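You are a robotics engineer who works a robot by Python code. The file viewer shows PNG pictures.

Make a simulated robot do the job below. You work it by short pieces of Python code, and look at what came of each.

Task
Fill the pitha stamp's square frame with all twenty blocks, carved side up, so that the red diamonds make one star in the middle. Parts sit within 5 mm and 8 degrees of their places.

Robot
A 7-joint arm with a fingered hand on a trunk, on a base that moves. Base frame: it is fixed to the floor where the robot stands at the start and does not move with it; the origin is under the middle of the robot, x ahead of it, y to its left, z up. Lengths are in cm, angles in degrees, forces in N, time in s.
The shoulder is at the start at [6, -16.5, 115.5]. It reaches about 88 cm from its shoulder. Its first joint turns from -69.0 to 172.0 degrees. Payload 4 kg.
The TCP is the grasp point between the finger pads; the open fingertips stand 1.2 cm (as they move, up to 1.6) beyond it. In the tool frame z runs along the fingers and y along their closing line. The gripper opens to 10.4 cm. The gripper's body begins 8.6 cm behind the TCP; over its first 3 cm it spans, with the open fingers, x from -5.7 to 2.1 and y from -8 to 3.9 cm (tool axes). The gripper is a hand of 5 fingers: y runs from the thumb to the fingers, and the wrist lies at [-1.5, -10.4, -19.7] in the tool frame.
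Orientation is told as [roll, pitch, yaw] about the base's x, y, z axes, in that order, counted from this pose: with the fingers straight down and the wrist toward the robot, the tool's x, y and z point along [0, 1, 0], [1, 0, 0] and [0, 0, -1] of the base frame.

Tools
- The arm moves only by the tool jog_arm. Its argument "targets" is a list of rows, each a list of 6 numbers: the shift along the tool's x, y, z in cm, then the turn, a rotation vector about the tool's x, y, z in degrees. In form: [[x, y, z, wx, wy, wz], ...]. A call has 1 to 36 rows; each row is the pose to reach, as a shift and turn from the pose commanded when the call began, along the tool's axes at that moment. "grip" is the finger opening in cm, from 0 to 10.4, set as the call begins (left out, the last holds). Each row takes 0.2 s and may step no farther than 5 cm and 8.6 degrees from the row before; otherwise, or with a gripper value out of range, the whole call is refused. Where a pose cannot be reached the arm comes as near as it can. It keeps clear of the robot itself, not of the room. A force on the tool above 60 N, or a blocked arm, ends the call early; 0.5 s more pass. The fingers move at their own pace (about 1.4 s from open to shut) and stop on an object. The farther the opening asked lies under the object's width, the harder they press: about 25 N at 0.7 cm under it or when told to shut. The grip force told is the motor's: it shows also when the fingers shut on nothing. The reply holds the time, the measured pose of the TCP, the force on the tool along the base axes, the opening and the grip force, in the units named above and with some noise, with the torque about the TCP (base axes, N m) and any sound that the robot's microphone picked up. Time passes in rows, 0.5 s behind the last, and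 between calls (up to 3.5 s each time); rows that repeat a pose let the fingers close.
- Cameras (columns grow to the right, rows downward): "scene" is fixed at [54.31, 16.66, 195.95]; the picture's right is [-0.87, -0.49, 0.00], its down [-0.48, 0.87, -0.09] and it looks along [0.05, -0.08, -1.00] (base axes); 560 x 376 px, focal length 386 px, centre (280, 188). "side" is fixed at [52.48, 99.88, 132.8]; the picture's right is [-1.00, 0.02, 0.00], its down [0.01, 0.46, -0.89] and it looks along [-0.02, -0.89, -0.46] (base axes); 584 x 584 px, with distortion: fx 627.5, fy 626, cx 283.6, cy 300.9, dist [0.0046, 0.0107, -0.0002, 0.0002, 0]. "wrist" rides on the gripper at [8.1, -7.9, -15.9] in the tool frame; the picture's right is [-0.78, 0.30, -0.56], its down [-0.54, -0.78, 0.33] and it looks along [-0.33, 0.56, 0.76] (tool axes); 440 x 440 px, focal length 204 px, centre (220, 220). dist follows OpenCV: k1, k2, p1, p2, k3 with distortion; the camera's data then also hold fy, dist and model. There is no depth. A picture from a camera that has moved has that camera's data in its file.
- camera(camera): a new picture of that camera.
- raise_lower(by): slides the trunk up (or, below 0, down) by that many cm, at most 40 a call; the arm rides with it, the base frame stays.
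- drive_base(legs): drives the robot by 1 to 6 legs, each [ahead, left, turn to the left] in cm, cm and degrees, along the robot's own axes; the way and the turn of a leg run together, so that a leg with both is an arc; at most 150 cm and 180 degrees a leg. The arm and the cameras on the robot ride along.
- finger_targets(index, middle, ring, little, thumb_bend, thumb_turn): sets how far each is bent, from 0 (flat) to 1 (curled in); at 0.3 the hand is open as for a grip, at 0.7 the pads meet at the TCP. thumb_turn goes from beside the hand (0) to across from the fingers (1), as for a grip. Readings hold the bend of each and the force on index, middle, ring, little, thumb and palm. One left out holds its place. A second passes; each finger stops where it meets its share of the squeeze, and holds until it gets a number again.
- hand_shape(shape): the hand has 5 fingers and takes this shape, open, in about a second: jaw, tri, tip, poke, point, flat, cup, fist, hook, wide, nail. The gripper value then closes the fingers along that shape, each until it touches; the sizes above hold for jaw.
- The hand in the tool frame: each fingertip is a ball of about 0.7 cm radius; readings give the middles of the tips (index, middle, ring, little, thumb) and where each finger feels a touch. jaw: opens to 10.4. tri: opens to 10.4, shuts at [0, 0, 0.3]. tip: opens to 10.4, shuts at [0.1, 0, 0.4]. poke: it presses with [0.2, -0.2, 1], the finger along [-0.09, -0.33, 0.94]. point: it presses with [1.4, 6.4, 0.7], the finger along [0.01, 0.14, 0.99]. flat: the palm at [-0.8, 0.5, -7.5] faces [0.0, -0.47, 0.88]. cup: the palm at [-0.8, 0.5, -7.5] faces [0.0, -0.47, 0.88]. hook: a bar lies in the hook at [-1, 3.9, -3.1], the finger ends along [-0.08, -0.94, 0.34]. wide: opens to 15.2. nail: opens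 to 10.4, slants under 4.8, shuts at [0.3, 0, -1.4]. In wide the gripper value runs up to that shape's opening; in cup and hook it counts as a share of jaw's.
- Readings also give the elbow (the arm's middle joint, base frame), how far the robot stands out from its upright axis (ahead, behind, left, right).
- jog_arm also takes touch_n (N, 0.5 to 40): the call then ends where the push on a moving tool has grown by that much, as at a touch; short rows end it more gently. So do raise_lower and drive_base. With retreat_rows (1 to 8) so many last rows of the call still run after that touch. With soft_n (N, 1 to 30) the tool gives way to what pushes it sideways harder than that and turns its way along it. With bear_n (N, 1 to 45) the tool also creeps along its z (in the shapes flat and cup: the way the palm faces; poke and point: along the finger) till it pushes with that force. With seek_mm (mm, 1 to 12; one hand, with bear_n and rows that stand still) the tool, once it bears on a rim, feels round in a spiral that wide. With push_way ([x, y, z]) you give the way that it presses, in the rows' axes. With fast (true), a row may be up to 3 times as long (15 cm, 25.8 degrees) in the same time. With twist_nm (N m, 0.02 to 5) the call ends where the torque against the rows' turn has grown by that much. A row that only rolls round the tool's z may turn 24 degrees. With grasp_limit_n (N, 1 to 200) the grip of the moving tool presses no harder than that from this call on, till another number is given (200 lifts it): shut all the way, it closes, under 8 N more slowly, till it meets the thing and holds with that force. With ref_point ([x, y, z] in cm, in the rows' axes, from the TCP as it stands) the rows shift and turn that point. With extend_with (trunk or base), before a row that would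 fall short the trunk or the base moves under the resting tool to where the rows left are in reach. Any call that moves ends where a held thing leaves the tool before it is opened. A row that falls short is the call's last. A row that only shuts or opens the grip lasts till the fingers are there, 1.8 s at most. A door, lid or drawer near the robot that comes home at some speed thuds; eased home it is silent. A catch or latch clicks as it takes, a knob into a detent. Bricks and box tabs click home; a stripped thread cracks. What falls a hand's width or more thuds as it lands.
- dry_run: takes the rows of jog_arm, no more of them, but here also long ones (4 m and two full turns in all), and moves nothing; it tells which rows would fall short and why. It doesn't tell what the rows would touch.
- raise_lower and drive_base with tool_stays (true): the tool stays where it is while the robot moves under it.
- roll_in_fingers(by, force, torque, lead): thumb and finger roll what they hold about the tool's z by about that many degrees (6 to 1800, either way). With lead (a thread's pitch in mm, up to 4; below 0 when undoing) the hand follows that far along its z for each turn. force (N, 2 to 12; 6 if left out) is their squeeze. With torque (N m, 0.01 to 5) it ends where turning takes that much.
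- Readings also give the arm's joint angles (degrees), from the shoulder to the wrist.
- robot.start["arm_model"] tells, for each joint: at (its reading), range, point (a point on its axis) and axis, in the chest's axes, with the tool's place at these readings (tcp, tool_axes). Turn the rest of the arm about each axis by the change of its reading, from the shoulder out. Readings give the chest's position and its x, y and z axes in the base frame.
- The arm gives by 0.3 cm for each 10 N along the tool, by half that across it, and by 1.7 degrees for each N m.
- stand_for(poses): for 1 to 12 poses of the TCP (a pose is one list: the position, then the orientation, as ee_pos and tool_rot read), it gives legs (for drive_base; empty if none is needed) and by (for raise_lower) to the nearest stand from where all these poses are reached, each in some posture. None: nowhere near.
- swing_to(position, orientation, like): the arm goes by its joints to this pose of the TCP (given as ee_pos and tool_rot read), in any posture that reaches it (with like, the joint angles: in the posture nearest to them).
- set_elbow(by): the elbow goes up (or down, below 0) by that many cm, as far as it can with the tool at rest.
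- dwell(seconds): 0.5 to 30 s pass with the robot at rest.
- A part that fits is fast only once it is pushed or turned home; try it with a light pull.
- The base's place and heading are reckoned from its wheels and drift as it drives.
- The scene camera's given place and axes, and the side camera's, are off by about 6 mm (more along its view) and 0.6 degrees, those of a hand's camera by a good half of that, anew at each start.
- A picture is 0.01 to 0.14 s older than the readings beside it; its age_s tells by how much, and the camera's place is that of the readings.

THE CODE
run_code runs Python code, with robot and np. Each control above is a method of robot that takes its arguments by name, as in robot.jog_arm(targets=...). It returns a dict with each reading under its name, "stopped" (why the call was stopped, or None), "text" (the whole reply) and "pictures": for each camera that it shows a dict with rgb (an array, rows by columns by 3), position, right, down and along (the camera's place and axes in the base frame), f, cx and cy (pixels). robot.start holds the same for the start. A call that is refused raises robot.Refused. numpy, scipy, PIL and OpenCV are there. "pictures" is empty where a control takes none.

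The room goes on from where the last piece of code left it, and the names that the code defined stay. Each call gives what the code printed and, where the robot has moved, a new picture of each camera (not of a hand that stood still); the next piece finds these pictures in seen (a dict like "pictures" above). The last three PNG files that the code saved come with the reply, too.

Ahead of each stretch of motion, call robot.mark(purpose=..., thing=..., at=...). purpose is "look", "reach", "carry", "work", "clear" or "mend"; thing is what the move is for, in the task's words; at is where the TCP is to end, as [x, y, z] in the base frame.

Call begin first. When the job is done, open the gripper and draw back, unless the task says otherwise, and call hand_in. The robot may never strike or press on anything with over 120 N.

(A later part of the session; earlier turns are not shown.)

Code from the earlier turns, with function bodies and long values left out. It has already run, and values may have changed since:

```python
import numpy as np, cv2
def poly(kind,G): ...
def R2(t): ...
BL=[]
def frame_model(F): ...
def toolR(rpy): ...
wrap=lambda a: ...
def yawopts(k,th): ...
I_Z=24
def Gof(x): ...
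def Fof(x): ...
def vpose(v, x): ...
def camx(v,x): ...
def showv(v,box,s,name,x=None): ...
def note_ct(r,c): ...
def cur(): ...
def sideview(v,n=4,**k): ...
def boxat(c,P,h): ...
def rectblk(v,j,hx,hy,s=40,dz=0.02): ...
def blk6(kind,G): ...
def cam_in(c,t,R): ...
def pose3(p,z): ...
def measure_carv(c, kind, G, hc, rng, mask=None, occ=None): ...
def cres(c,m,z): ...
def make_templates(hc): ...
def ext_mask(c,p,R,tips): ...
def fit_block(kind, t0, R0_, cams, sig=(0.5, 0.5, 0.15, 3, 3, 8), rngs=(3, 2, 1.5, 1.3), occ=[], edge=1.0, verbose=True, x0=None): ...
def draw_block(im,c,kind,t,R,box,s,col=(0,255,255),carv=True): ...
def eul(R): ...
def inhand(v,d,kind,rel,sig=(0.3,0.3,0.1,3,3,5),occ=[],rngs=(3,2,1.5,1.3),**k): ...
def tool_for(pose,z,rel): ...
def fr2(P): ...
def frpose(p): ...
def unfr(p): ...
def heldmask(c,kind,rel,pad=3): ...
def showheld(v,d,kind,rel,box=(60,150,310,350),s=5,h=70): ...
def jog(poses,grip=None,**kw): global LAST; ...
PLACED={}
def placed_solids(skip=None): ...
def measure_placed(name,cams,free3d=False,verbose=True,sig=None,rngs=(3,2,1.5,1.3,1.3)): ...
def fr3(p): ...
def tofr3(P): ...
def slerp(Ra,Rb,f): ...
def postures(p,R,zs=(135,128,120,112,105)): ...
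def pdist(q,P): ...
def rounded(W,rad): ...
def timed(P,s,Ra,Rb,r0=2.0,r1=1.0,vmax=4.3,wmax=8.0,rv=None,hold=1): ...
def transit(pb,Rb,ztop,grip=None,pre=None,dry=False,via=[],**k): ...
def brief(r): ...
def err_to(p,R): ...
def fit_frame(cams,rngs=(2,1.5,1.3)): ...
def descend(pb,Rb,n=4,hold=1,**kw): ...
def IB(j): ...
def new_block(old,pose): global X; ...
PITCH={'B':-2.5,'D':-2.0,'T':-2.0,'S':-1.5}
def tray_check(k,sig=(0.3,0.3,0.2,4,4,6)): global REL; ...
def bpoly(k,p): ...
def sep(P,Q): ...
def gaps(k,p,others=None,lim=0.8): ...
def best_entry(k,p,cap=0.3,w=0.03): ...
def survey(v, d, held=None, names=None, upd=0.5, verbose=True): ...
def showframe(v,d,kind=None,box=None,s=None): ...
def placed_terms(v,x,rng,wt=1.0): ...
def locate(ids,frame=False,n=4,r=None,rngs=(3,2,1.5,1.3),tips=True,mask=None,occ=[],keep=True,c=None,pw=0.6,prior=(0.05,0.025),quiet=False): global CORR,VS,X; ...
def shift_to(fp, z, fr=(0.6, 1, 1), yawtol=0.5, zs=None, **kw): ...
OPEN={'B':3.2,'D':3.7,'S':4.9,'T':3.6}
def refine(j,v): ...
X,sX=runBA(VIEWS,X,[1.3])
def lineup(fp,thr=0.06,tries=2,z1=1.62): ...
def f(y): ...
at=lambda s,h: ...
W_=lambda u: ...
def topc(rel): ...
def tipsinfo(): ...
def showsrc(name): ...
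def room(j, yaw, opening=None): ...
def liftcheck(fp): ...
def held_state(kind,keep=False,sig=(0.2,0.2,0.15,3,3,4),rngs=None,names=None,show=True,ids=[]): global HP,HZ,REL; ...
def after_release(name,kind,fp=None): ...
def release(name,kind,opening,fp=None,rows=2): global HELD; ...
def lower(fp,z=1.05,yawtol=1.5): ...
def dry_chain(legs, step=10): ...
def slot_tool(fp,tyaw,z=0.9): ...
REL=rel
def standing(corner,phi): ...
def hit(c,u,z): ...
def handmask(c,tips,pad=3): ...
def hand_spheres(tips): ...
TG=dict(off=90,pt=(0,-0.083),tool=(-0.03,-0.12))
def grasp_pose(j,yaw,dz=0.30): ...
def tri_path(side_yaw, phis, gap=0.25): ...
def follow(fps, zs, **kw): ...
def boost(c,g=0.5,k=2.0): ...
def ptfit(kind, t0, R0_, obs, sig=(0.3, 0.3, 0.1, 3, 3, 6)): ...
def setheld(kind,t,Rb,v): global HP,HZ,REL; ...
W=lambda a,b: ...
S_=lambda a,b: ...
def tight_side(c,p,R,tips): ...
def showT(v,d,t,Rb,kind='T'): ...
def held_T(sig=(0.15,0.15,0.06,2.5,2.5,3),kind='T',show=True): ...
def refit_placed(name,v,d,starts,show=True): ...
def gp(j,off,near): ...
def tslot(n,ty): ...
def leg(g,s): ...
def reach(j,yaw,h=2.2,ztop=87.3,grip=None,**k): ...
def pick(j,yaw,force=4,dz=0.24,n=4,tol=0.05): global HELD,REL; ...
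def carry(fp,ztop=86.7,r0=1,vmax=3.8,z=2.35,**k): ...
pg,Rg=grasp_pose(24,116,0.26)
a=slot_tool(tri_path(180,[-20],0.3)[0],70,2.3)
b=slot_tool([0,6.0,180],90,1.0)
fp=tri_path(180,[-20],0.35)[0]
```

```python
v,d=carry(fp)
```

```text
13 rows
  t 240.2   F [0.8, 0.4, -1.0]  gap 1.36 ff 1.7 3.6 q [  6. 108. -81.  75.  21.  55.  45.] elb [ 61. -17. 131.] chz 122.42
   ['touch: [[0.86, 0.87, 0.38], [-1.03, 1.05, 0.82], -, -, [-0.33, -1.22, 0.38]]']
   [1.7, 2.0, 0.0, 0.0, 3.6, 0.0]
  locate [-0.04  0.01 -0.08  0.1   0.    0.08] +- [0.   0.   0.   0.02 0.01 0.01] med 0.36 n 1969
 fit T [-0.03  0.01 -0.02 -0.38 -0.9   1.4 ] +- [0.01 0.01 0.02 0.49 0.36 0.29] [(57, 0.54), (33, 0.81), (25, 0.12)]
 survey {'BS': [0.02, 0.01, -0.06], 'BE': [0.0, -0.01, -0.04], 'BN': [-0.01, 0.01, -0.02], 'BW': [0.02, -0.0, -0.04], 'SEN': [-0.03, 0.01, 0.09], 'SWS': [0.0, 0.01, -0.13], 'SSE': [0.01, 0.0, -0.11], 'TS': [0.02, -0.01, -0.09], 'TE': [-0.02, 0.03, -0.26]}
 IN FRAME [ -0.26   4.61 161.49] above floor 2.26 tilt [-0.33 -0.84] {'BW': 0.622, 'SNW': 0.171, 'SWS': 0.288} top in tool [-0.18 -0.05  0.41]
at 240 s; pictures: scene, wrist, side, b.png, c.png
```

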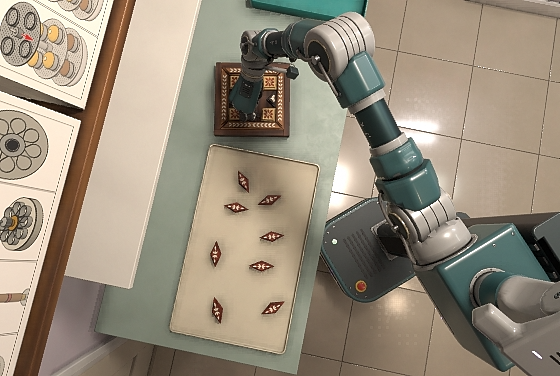

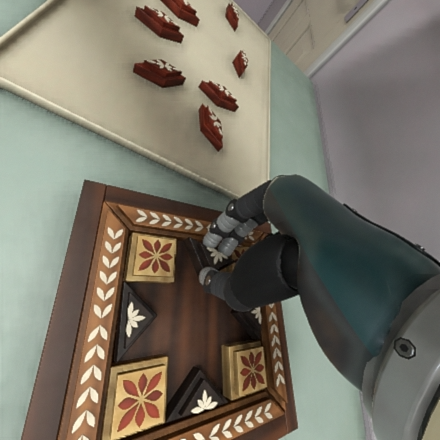

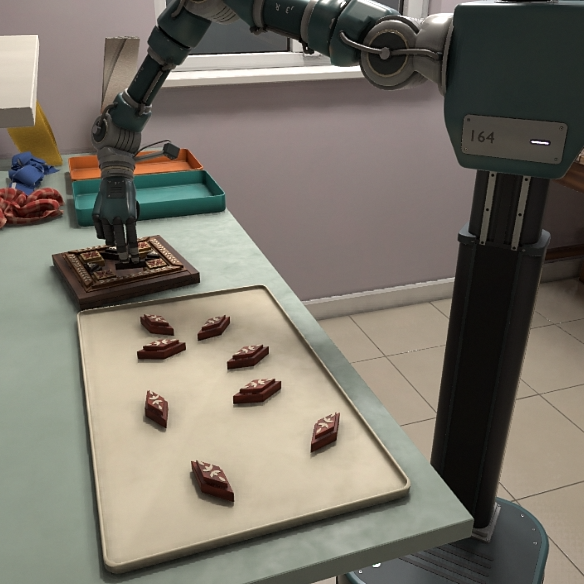

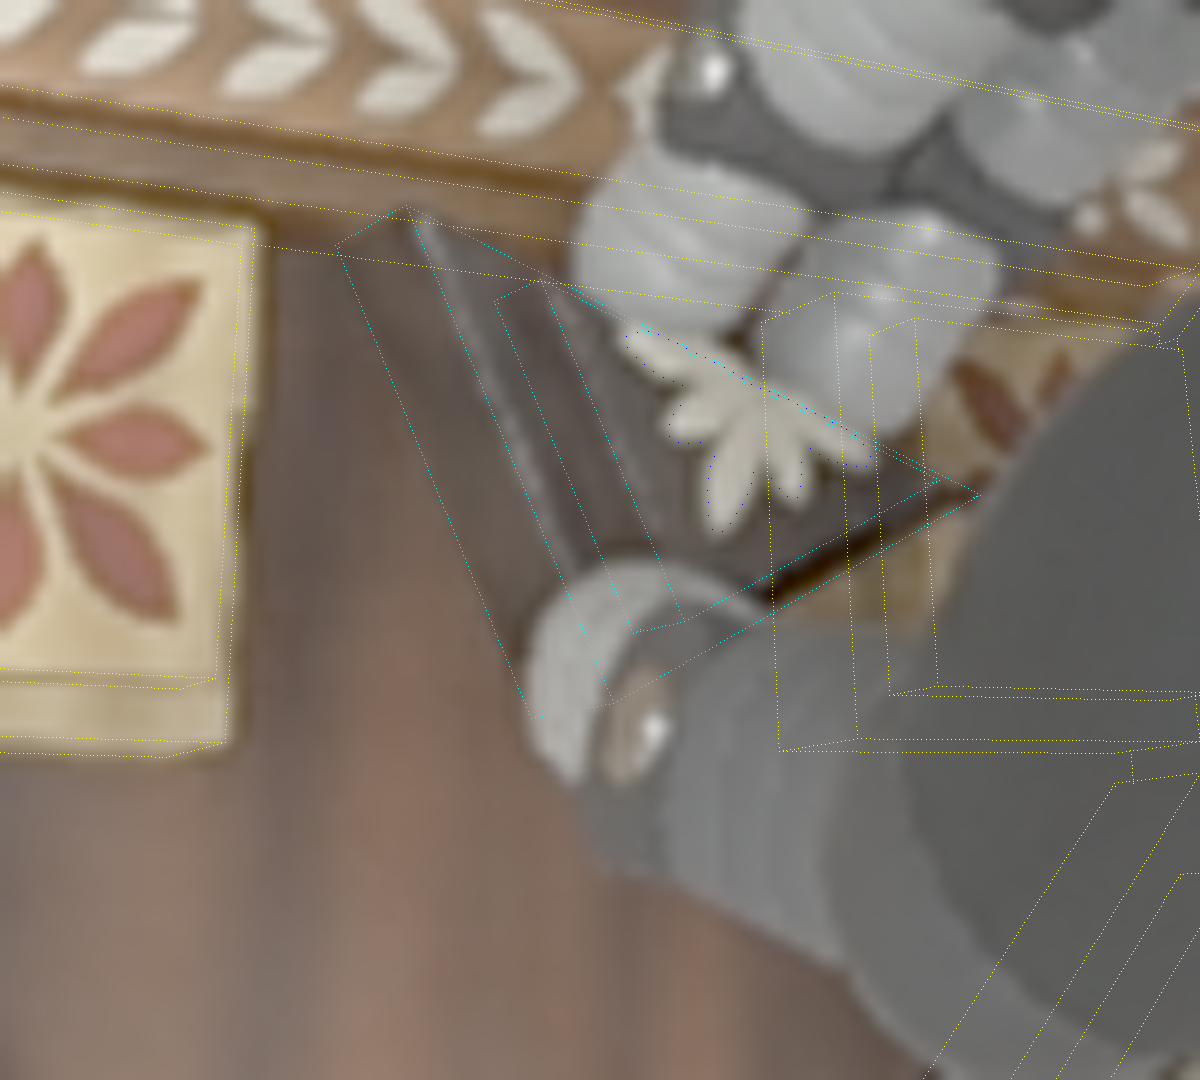

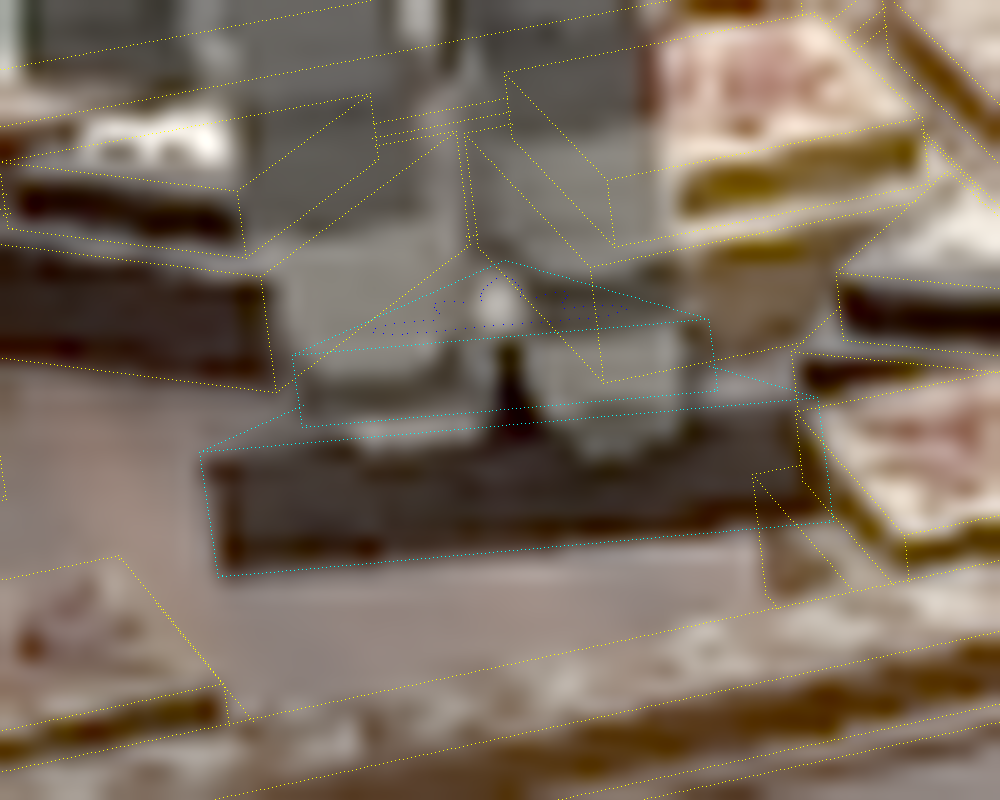

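```python
fp=tri_path(180,[-18.5],0.35)[0]; print(fp,gaps('T',fp))
r=shift_to(fp,1.08,fr=(0.7,1,1,1),zs=(0.25,0.6,1,1),yawtol=1.5,touch_n=3)
v,d=held_T()
```

```text
[ -0.33   4.88 161.5 ] {'BW': 0.352, 'SNW': 0.236, 'SWS': 0.218}
4 rows
  t 241.2   F [0.2, -0.4, -0.3]  gap 1.36 ff 1.6 3.6 q [  6. 107. -81.  75.  21.  54.  44.] elb [ 61. -16. 130.] chz 122.42
   ['touch: [[0.88, 0.86, 0.5], [-0.93, 1.07, 0.83], -, -, [-0.32, -1.2, 0.36]]']
  locate [ 0.09 -0.   -0.02  0.06  0.04 -0.02] +- [0.   0.   0.   0.02 0.01 0.01] med 0.33 n 1857
 fit T [-0.01 -0.01 -0.02  0.12 -0.14  0.13] +- [0.01 0.01 0.02 0.48 0.38 0.29] [(55, 0.42), (33, 0.8), (19, 0.34)]
 survey {'BS': [0.01, 0.0, -0.04], 'BE': [0.0, -0.0, -0.04], 'BN': [-0.01, 0.0, 0.01], 'BW': [0.02, -0.0, -0.04], 'SEN': [-0.02, 0.01, 0.03], 'SWS': [0.0, 0.0, -0.03], 'SSE': [0.0, 0.0, -0.07], 'TS': [0.01, -0.0, 0.14], 'TE': [-0.01, 0.02, -0.17]}
 IN FRAME [ -0.35   5.01 161.63] above floor 1.07 tilt [-0.25 -0.97] {'BW': 0.224, 'SNW': 0.253, 'SWS': 0.192} top in tool [-0.18 -0.04  0.43]
at 241 s; pictures: scene, wrist, side, b.png, c.png
```

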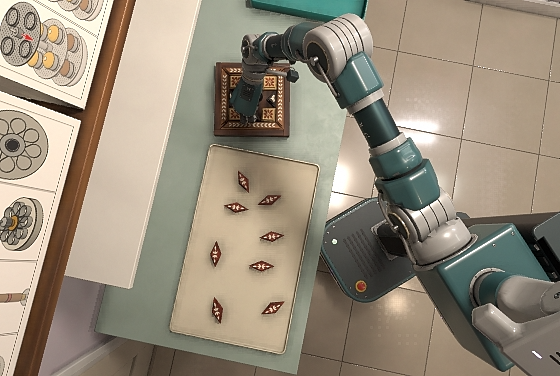

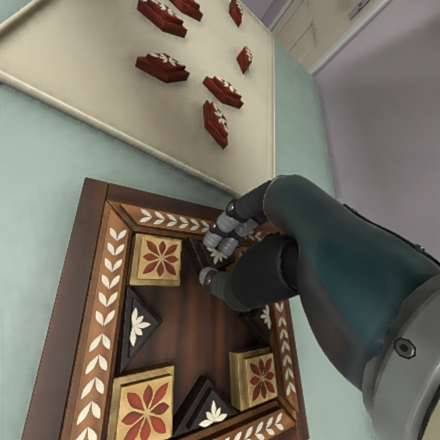

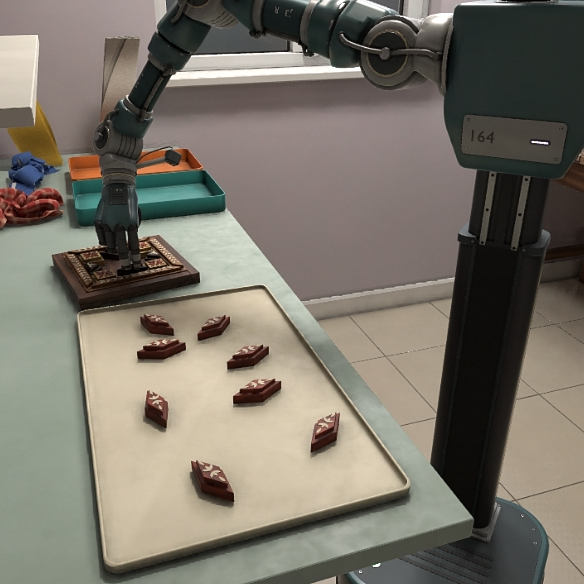

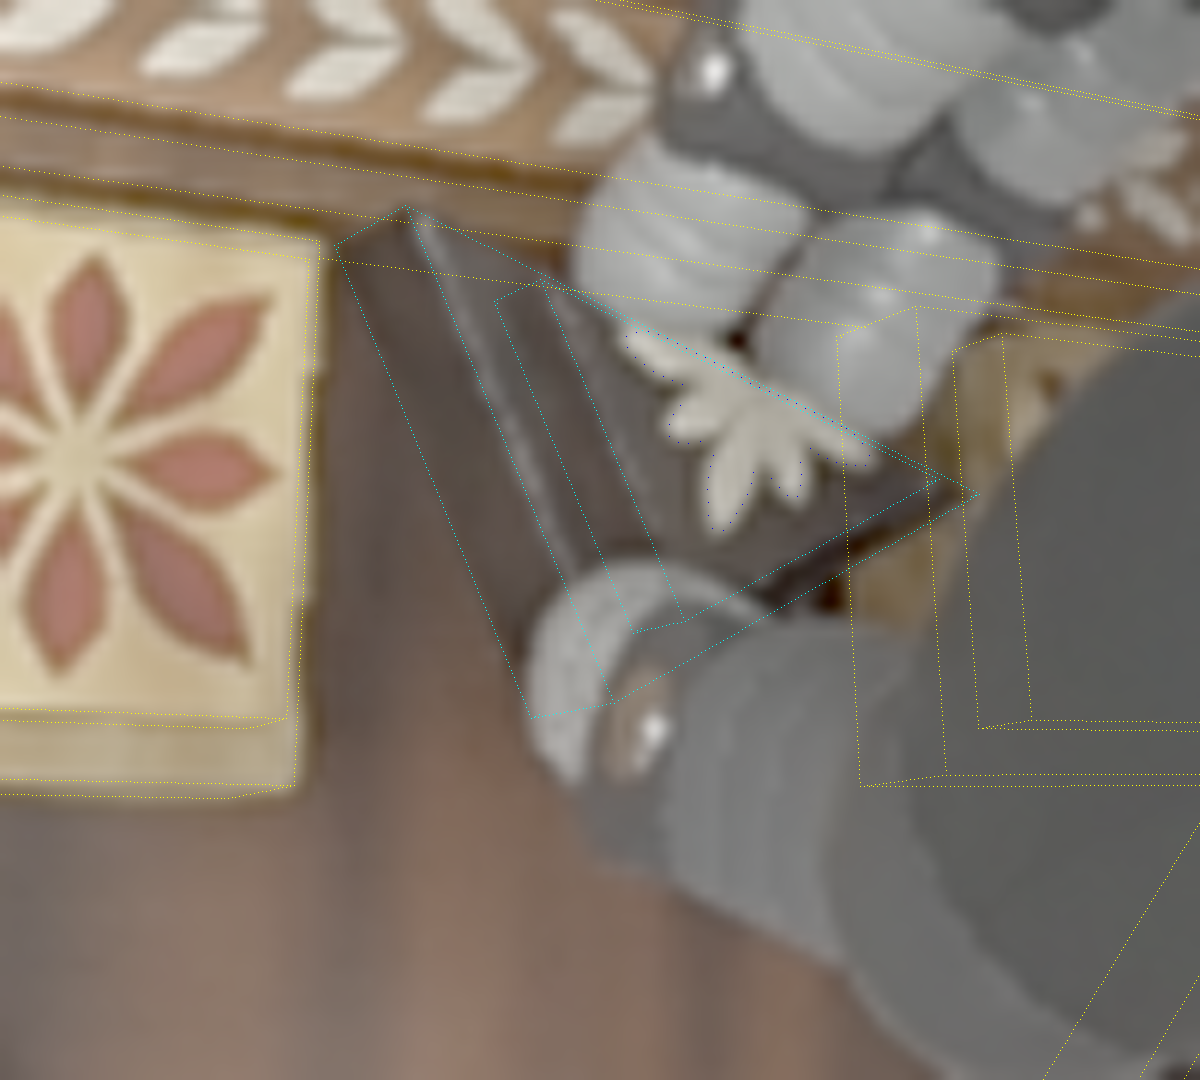

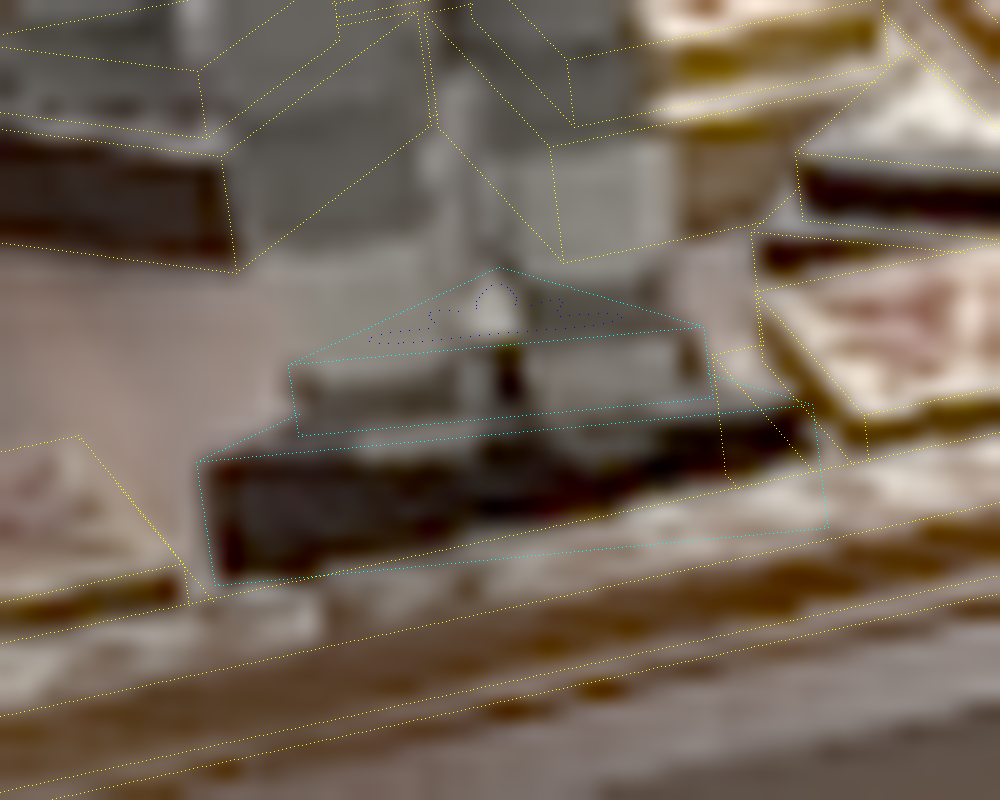

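```python
fps=tri_path(180,[-13,-7,-2,0,0],[0.2,0.16,0.08,0.0,0.0])
for f in fps: f[0]-=0.03; print(f,gaps('T',f))
r=follow(fps,[1.04,1.02,1.0,1.0,1.0],touch_n=3)
v,d=held_T()
```

```text
[ -0.25   5.26 167.  ] {'BW': 0.2, 'SNW': 0.184, 'SWS': 0.122}
[ -0.13   5.58 173.  ] {'BW': 0.16, 'SNW': 0.127, 'SWS': 0.104}
[ -0.03   5.89 178.  ] {'BW': 0.08, 'SNW': 0.102, 'SWS': 0.147}
[  0.01   6.07 180.  ] {'BW': 0.0, 'SNW': 0.159, 'SWS': 0.205}
[  0.01   6.07 180.  ] {'BW': 0.0, 'SNW': 0.159, 'SWS': 0.205}
5 rows
  t 242.7   F [0.4, 0.1, 1.6]  gap 1.33 ff 1.6 3.4 q [  3. 103. -73.  69.   5.  62.  42.] elb [ 62. -16. 128.] chz 122.42
   ['touch: [[0.9, 0.69, 0.3], [-0.97, 1.15, 0.78], -, -, [-0.31, -1.22, 0.38]]']
  locate [0.   0.03 0.04 0.01 0.05 0.13] +- [0.   0.   0.   0.02 0.01 0.01] med 0.34 n 1690
 fit T [-0.   -0.01 -0.01  0.22  0.27 -0.02] +- [0.01 0.01 0.02 0.44 0.37 0.27] [(57, 0.32), (34, 0.74), (14, 0.21)]
 survey {'BS': [0.0, 0.01, -0.04], 'BN': [-0.01, -0.01, -0.0], 'BW': [0.01, 0.0, -0.1], 'SEN': [-0.01, 0.0, -0.06], 'SWS': [0.01, -0.01, -0.04], 'SSE': [0.0, -0.0, -0.05], 'TS': [-0.01, 0.01, 0.02], 'TN': [-0.01, -0.02, 0.11]}
 IN FRAME [   0.02    6.06 -179.95] above floor 1.11 tilt [-0.18 -0.94] {'BW': 0.007, 'SNW': 0.151, 'SWS': 0.201} top in tool [-0.18 -0.03  0.44]
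at 243 s; pictures: scene, wrist, side, b.png, c.png
```

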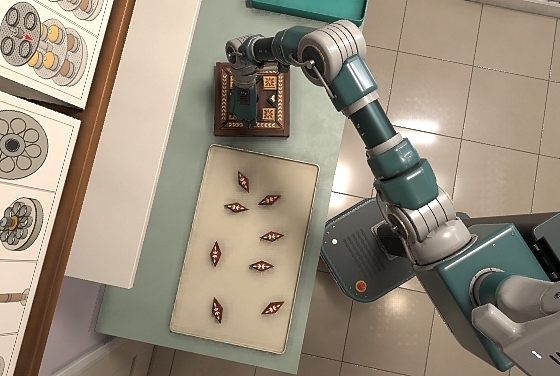

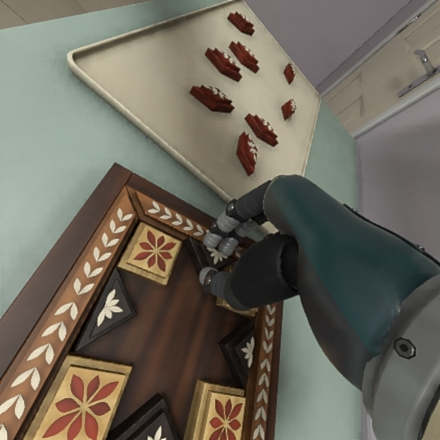

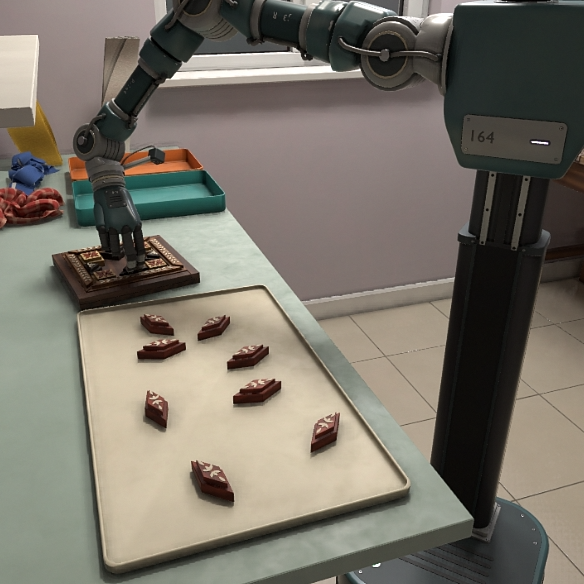

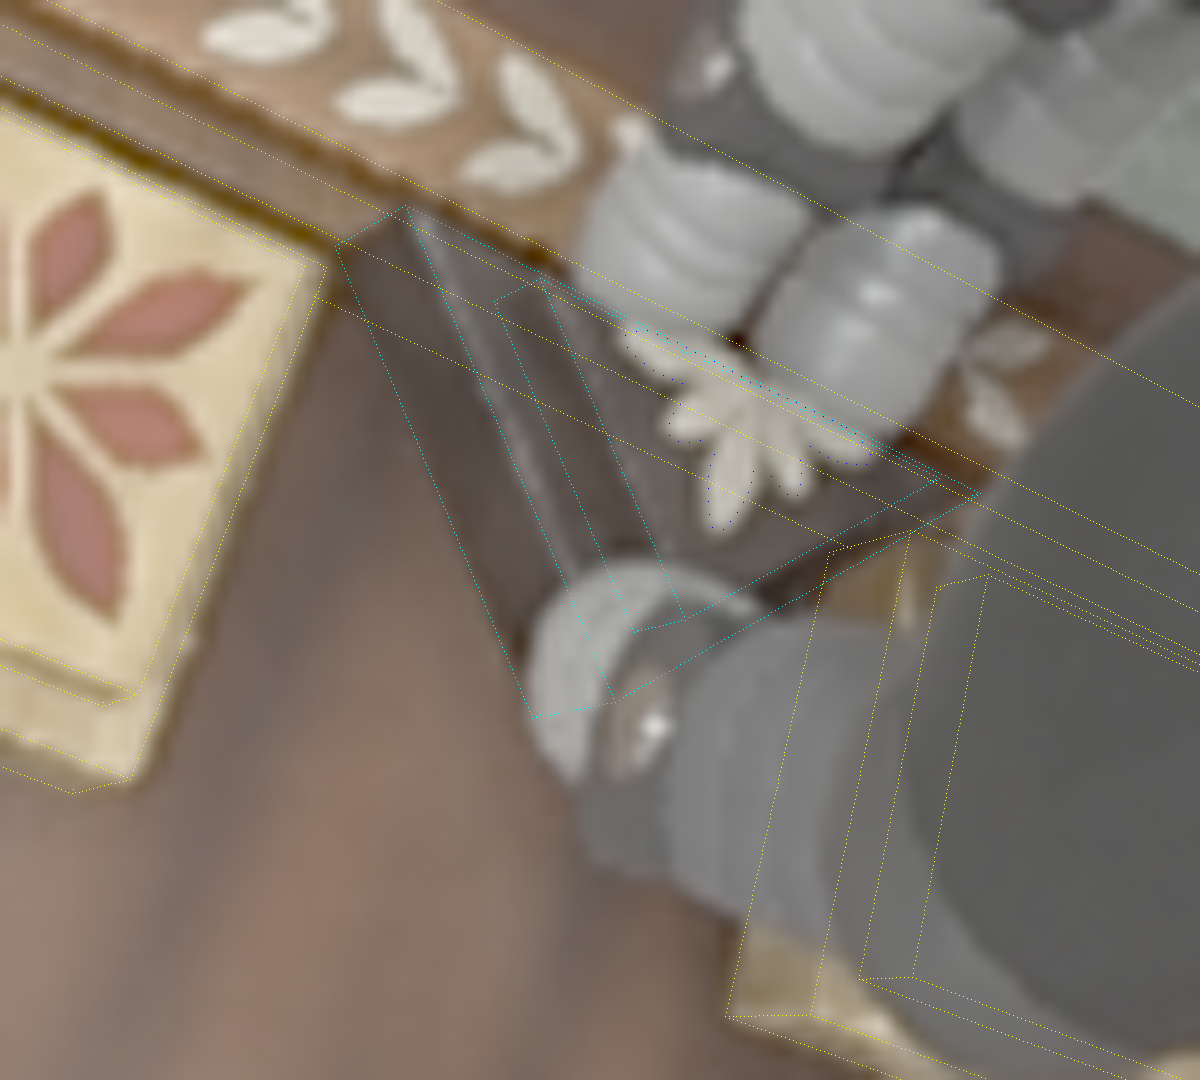

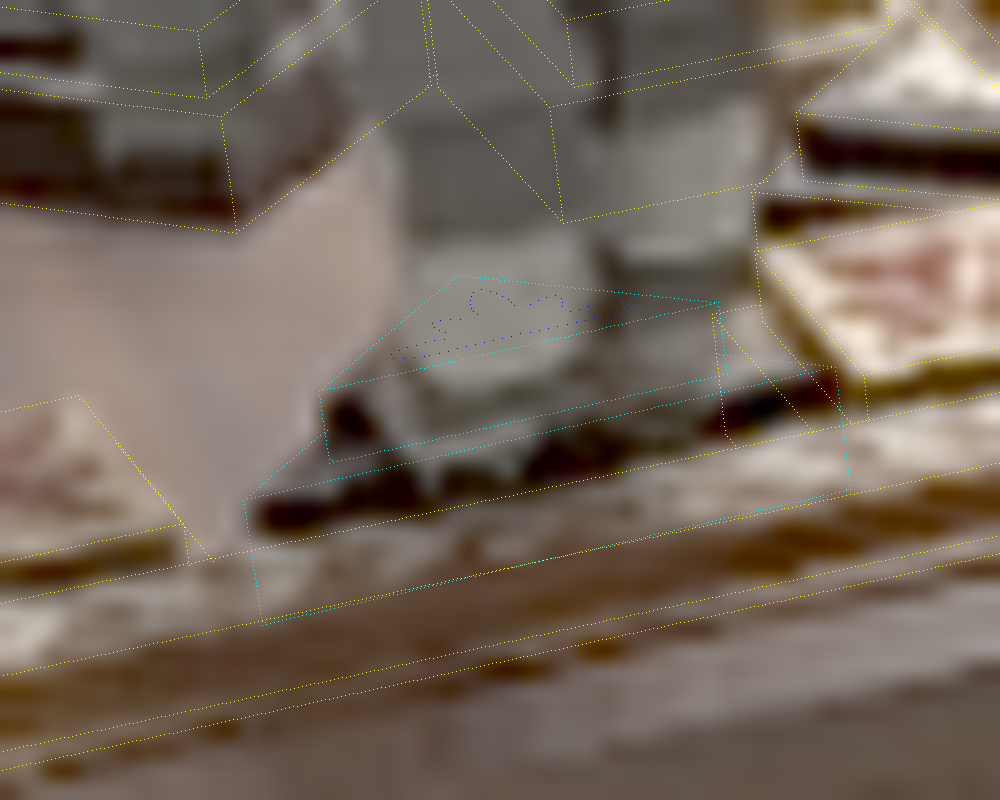

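```python
v,d=release('TW','T',2.5)
refit_placed('TW',v,d,[[0.02,6.05,180],[0.02,5.85,180],[0.15,5.9,183],[-0.1,5.9,177]])
```

```text
2 rows
  t 244.1   F [-0.7, 0.2, -0.3] [0.26, -0.33, -0.05] gap 2.58 ff 0.0 0.1 q [  3. 103. -73.  69.   5.  62.  42.] elb [ 62. -16. 128.] chz 122.42
  locate [-0.01  0.02  0.05  0.    0.05  0.11] +- [0.   0.   0.   0.02 0.01 0.01] med 0.32 n 1684
 fit T [ 0.14  0.12  0.29  0.19  1.28 -0.18] +- [0.02 0.02 0.04 0.67 0.56 0.32] [(73, 0.83), (31, 1.39), (3, 0.23)]
 PLACED TW [ -0.02   5.93 175.98] free fit: z 0.29 tilt [0.18 1.28] {'BW': -0.053, 'SNW': 0.064, 'SWS': 0.27}
 survey {'BS': [0.0, 0.0, -0.03], 'BN': [-0.0, -0.0, -0.05], 'BW': [0.01, -0.0, -0.09], 'SEN': [-0.0, 0.0, -0.05], 'SWS': [0.01, -0.0, -0.06], 'SSE': [0.0, -0.0, -0.04], 'TS': [-0.01, 0.01, -0.18], 'TN': [-0.01, -0.0, -0.05]}
  start [0.02, 6.05, 180] -> [ -0.03   6.   178.07] score 24.0
  start [0.02, 5.85, 180] -> [ -0.03   5.9  176.95] score 31.4
  start [0.15, 5.9, 183] -> [   0.29    5.79 -173.5 ] score 94.8
  start [-0.1, 5.9, 177] -> [ -0.03   5.94 176.72] score 31.5
 PLACED TW [   0.29    5.79 -173.5 ] {'BW': -0.03, 'SNW': 0.072, 'SWS': 0.201}
at 244 s; pictures: scene, wrist, side, b.png, c.png
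```

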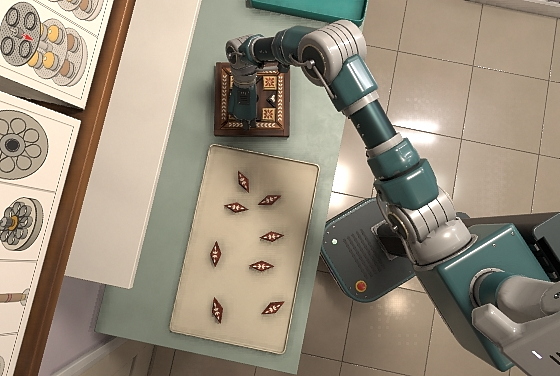

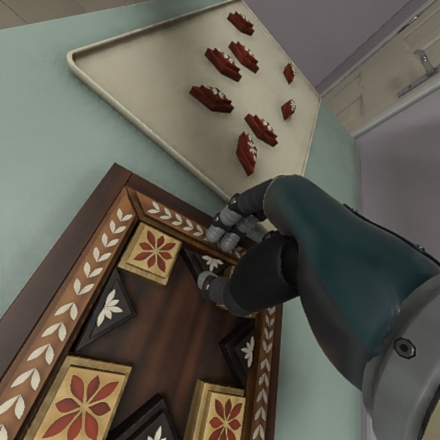

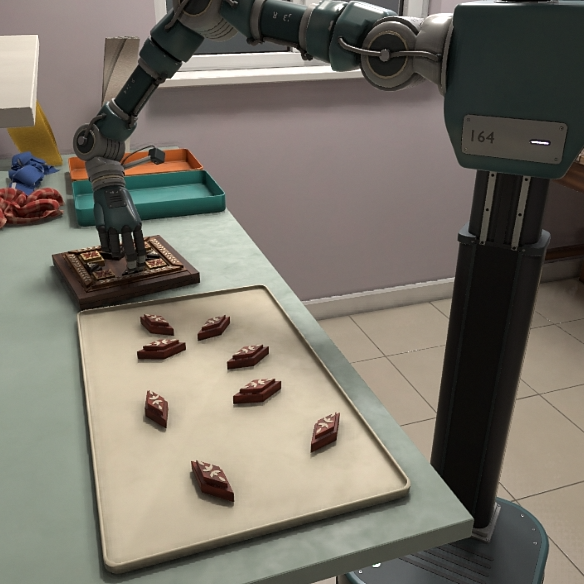

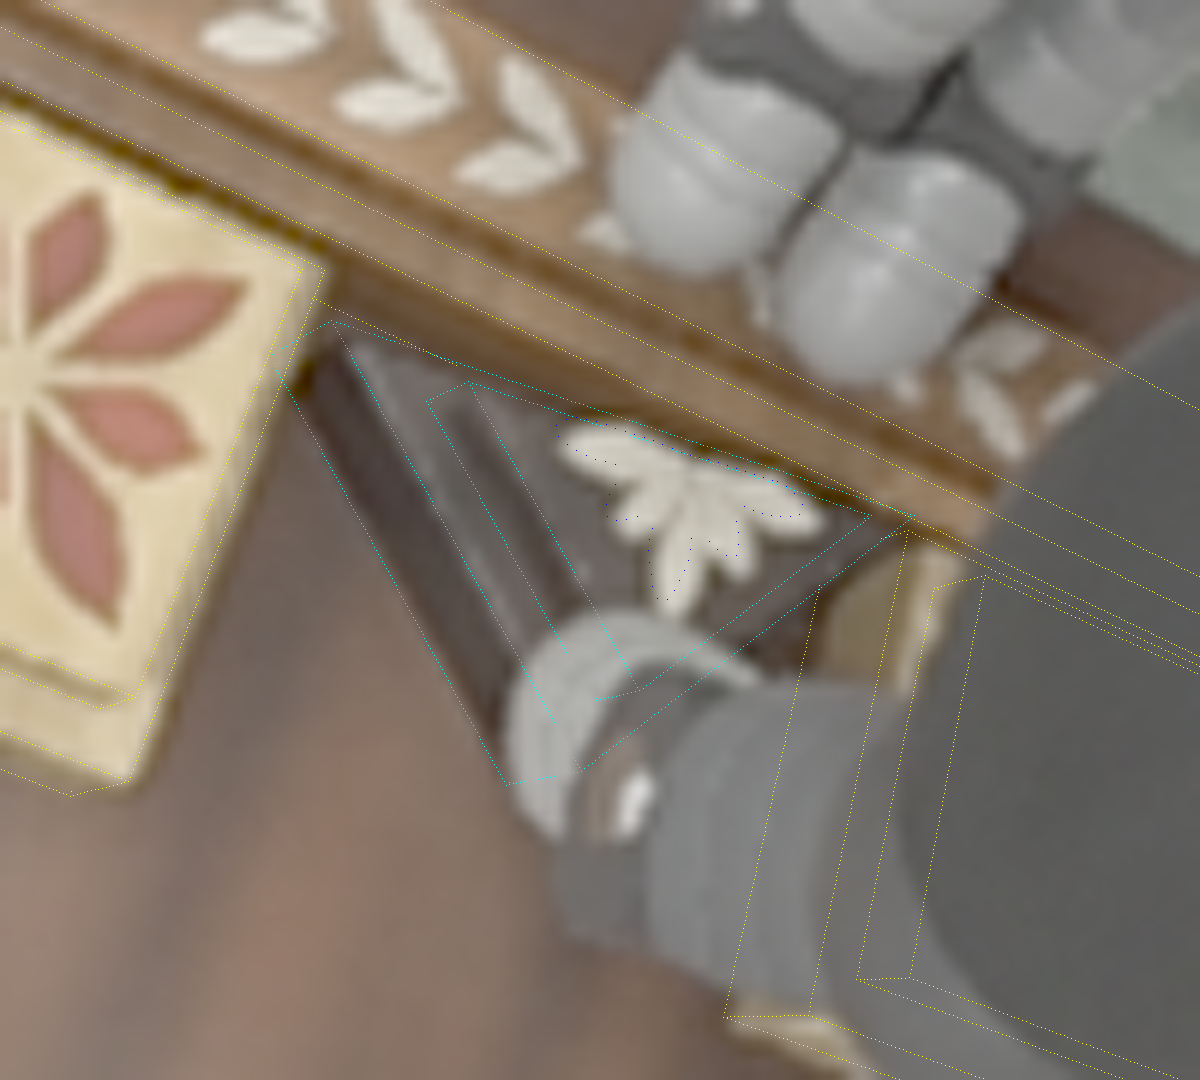

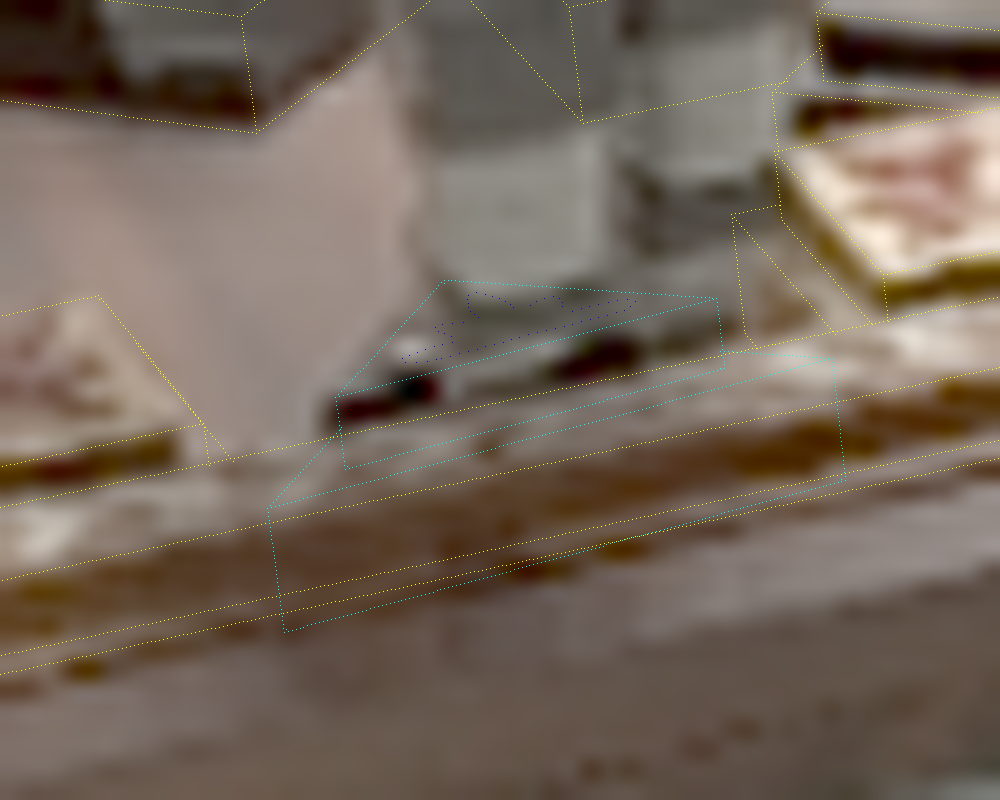

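```python
refit_placed('TW',v,d,[[0.38,5.68,187],[0.35,5.65,189],[0.4,5.72,186]])
c=v['c']; p,R=vpose(v,X); cw=camx(v,X); cs=camx(d,X)
t0,Rb0=pose3(unfr(PLACED['TW'][1]),X[31])
t,Rb=fit_block('T',t0,Rb0,[(boost(cw),handmask(c,c['tips'],1),1),(boost(cs),tight_side(cs,p,R,c['tips']),1.5)],sig=(0.2,0.2,0.2,4,4,4),occ=[s for s in frame_model(Fof(X))[0][1:]],rngs=(2.5,2,1.5,1.3,1.3))
print(frpose(np.r_[t[:2],eul(Rb)[2]]),t[2]-X[31],eul(Rb)[:2])
```

```text
start [0.38, 5.68, 187] -> [   0.42    5.73 -172.54] score 135.1
  start [0.35, 5.65, 189] -> [   0.42    5.73 -172.53] score 135.1
  start [0.4, 5.72, 186] -> [   0.42    5.73 -172.54] score 135.1
 PLACED TW [   0.42    5.73 -172.54] {'BW': -0.019, 'SNW': -0.017, 'SWS': 0.315}
 fit T [ 0.05  0.01  0.05  0.24  2.44 -0.8 ] +- [0.01 0.01 0.02 0.36 0.34 0.2 ] [(85, 0.53), (61, 0.6), (33, 0.4)]
[   0.46    5.71 -173.33] 0.05405325820534301 [0.23 2.44]
at 244 s; pictures: b.png, c.png
```

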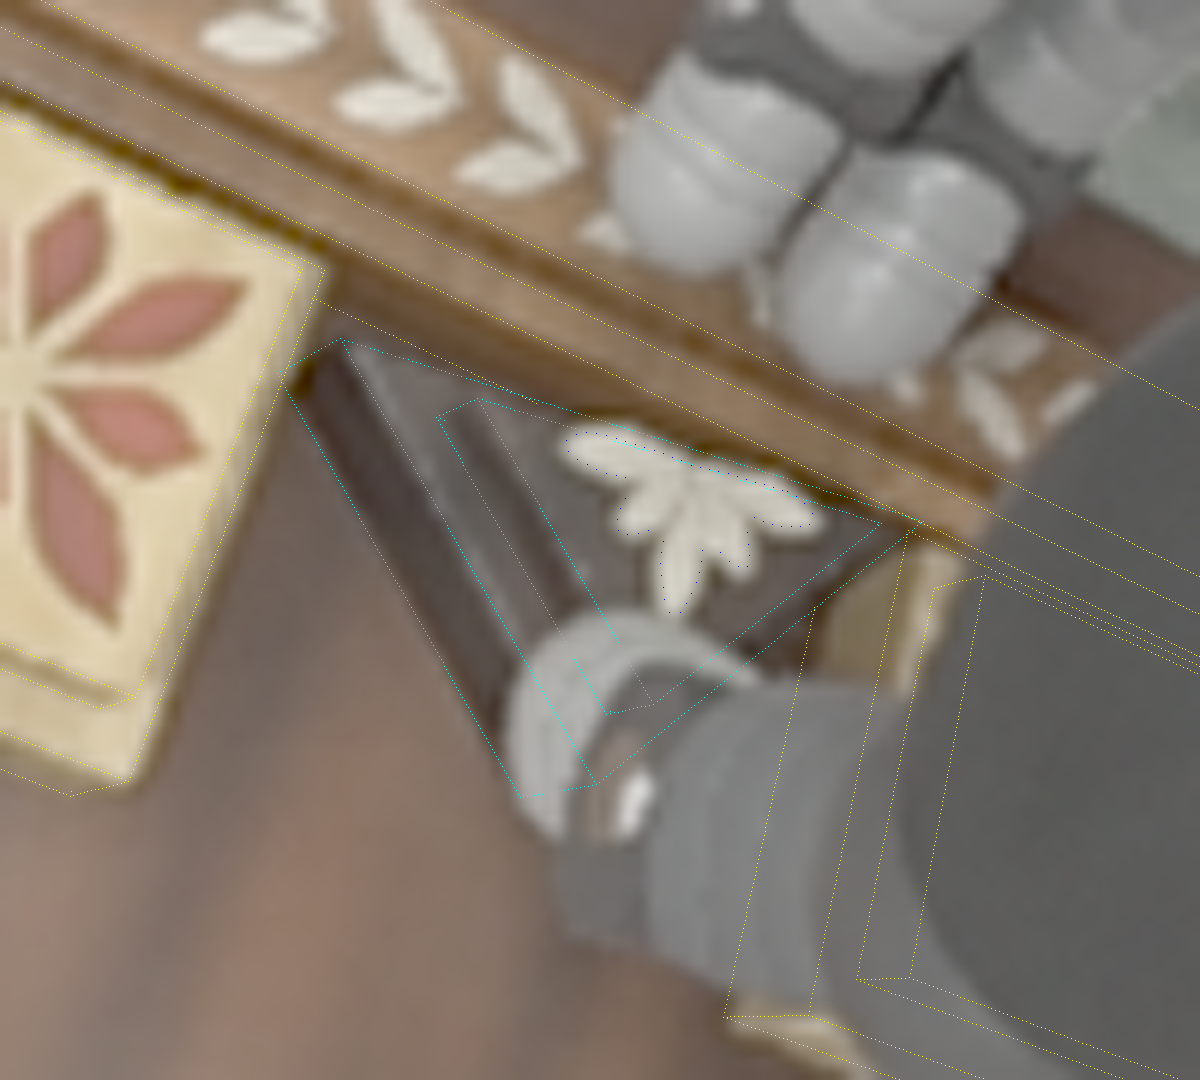

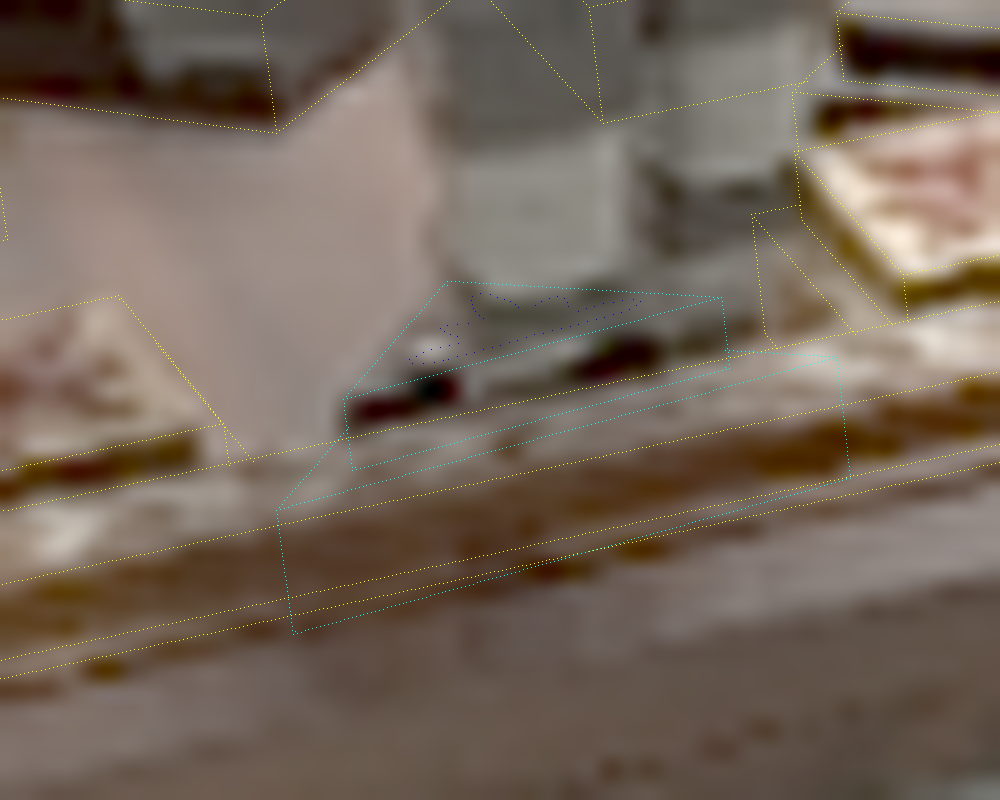

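```python
src='''
DG=dict(tool=(0.0,-0.03))
def grasp_pose(j,yaw,dz=0.30):
    b=X[IB(j)]; k=BL[j][0]; c=b[:2].copy(); o=[0.05,-0.1]
    if k=='T':
        y=b[2]+TG['off']; y=yaw+wrap(y-yaw); assert abs(y-yaw)<15; c=c+R2(b[2])@TG['pt']; o=TG['tool']
    elif k=='D' and DG:
        y=min((b[2]+90,b[2]-90),key=lambda a:abs(wrap(a-yaw))); y=yaw+wrap(y-yaw); assert abs(y-yaw)<15; o=DG['tool']
    else: y=min(yawopts(k,b[2]),key=lambda a:abs(wrap(a-yaw)))
    R=toolR([0,PITCH[k],y]); return np.r_[c,X[I_Z]+X[23]]-R@[o[0],o[1],dz],R
def dnom(k):
    a=22.5+45*k; r=4.2*np.cos(np.radians(22.5)); return np.r_[R2(a)@[r,0],a]
'''
open('lib47.py','w').write(src); exec(src)
PITCH['D']=-1.5; OPEN['D']=3.2
print(poly('D',Gof(X)), bpoly('D',dnom(1)))
plan=[(23,27,1,-22.5),(0,55,2,22.5),(22,110,3,67.5),(1,-40,4,-67.5),(7,-34,5,-22.5),(6,45,6,22.5),(5,118,7,67.5),(3,-55,0,-67.5)]
prev=[]
for j,y,k,ty in plan:
    pg,Rg=grasp_pose(j,y); s=slot_tool(dnom(k),ty,1.0); sh=(s[0]+[0,0,3],s[1])
    print(j,room(j,y),dry_chain(prev+[(pg+[0,0,4],Rg),(pg,Rg),(pg+[0,0,4],Rg),sh,s]))
    prev=[sh]
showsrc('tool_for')
```

```text
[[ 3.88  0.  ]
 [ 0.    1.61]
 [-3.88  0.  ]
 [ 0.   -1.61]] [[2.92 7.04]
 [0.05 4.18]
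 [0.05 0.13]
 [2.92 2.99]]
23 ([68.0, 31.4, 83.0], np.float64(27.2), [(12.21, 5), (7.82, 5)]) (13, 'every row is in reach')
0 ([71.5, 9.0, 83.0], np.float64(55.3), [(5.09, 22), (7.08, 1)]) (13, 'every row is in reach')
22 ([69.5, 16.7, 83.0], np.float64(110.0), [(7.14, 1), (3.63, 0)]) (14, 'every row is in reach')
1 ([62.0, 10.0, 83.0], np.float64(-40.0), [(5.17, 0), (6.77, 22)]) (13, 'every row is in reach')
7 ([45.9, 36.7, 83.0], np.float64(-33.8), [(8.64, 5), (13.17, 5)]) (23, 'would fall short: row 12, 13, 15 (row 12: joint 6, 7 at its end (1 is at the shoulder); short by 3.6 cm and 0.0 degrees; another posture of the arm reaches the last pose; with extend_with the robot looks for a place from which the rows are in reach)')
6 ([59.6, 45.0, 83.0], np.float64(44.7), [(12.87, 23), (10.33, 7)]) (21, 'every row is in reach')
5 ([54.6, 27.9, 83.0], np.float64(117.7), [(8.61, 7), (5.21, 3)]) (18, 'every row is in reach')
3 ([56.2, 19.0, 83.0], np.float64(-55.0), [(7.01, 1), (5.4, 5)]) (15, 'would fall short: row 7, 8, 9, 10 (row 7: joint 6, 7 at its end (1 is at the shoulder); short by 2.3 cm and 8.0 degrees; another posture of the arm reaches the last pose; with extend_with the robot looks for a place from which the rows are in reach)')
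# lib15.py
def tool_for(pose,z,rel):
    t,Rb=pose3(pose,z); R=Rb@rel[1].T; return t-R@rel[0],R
at 244 s; pictures: scene, wrist, side
```

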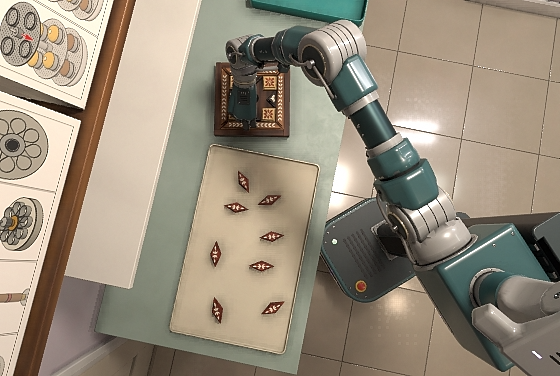

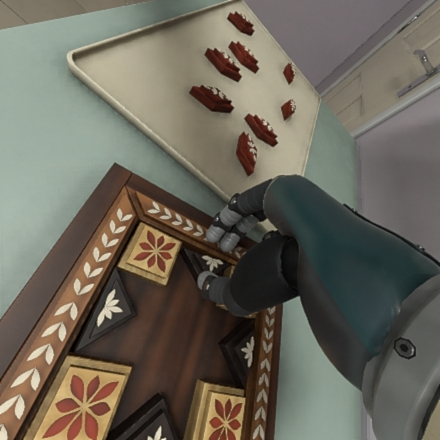

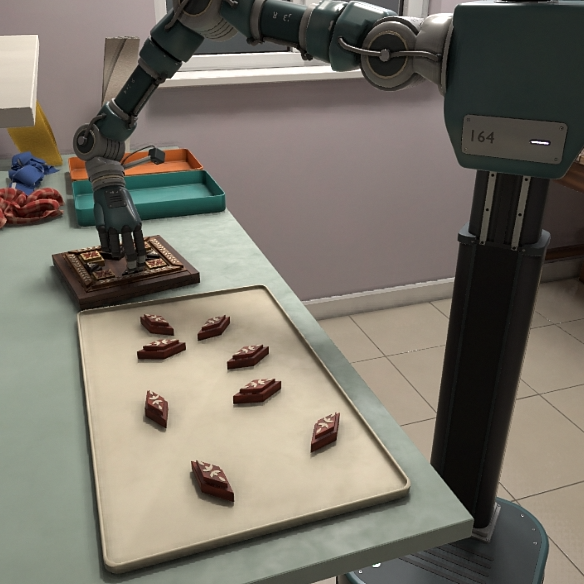

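```python
plan=[(23,27,1,-22.5),(0,55,2,22.5),(7,146,3,67.5),(1,-40,4,-67.5),(6,45,5,-22.5),(5,118,6,22.5),(3,125,7,67.5),(22,-70,0,-67.5),(1,140,4,112.5),(3,125,0,112.5),(7,146,4,112.5),(22,110,3,67.5)]
prev=[]
for j,y,k,ty in plan:
    pg,Rg=grasp_pose(j,y); s=slot_tool(dnom(k),ty,1.0); sh=(s[0]+[0,0,3],s[1])
    print(j,k,room(j,y),dry_chain(prev+[(pg+[0,0,4],Rg),(pg,Rg),(pg+[0,0,4],Rg),sh,s]))
    prev=[sh] if j!=22 else []
```

```text
23 1 ([68.0, 31.4, 83.0], np.float64(27.2), [(12.21, 5), (7.82, 5)]) (13, 'every row is in reach')
0 2 ([71.5, 9.0, 83.0], np.float64(55.3), [(5.09, 22), (7.08, 1)]) (13, 'every row is in reach')
7 3 ([45.9, 36.7, 83.0], np.float64(146.2), [(13.01, 5), (8.47, 5)]) (19, 'every row is in reach')
1 4 ([62.0, 10.0, 83.0], np.float64(-40.0), [(5.17, 0), (6.77, 22)]) (13, 'every row is in reach')
6 5 ([59.6, 45.0, 83.0], np.float64(44.7), [(12.87, 23), (10.33, 7)]) (23, 'every row is in reach')
5 6 ([54.6, 27.9, 83.0], np.float64(117.7), [(8.61, 7), (5.21, 3)]) (19, 'every row is in reach')
3 7 ([56.1, 19.1, 83.0], np.float64(125.0), [(5.62, 5), (6.85, 1)]) (16, 'every row is in reach')
22 0 ([69.5, 16.7, 83.0], np.float64(-70.0), [(3.85, 0), (7.38, 1)]) (14, 'every row is in reach')
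1 4 ([61.9, 10.0, 83.0], np.float64(140.0), [(6.92, 22), (5.32, 0)]) (10, 'every row is in reach')
3 0 ([56.1, 19.1, 83.0], np.float64(125.0), [(5.62, 5), (6.85, 1)]) (14, 'every row is in reach')
7 4 ([45.9, 36.7, 83.0], np.float64(146.2), [(13.01, 5), (8.47, 5)]) (18, 'every row is in reach')
22 3 ([69.5, 16.7, 83.0], np.float64(110.0), [(7.14, 1), (3.63, 0)]) (12, 'every row is in reach')
at 244 s; pictures: scene, wrist, side
```

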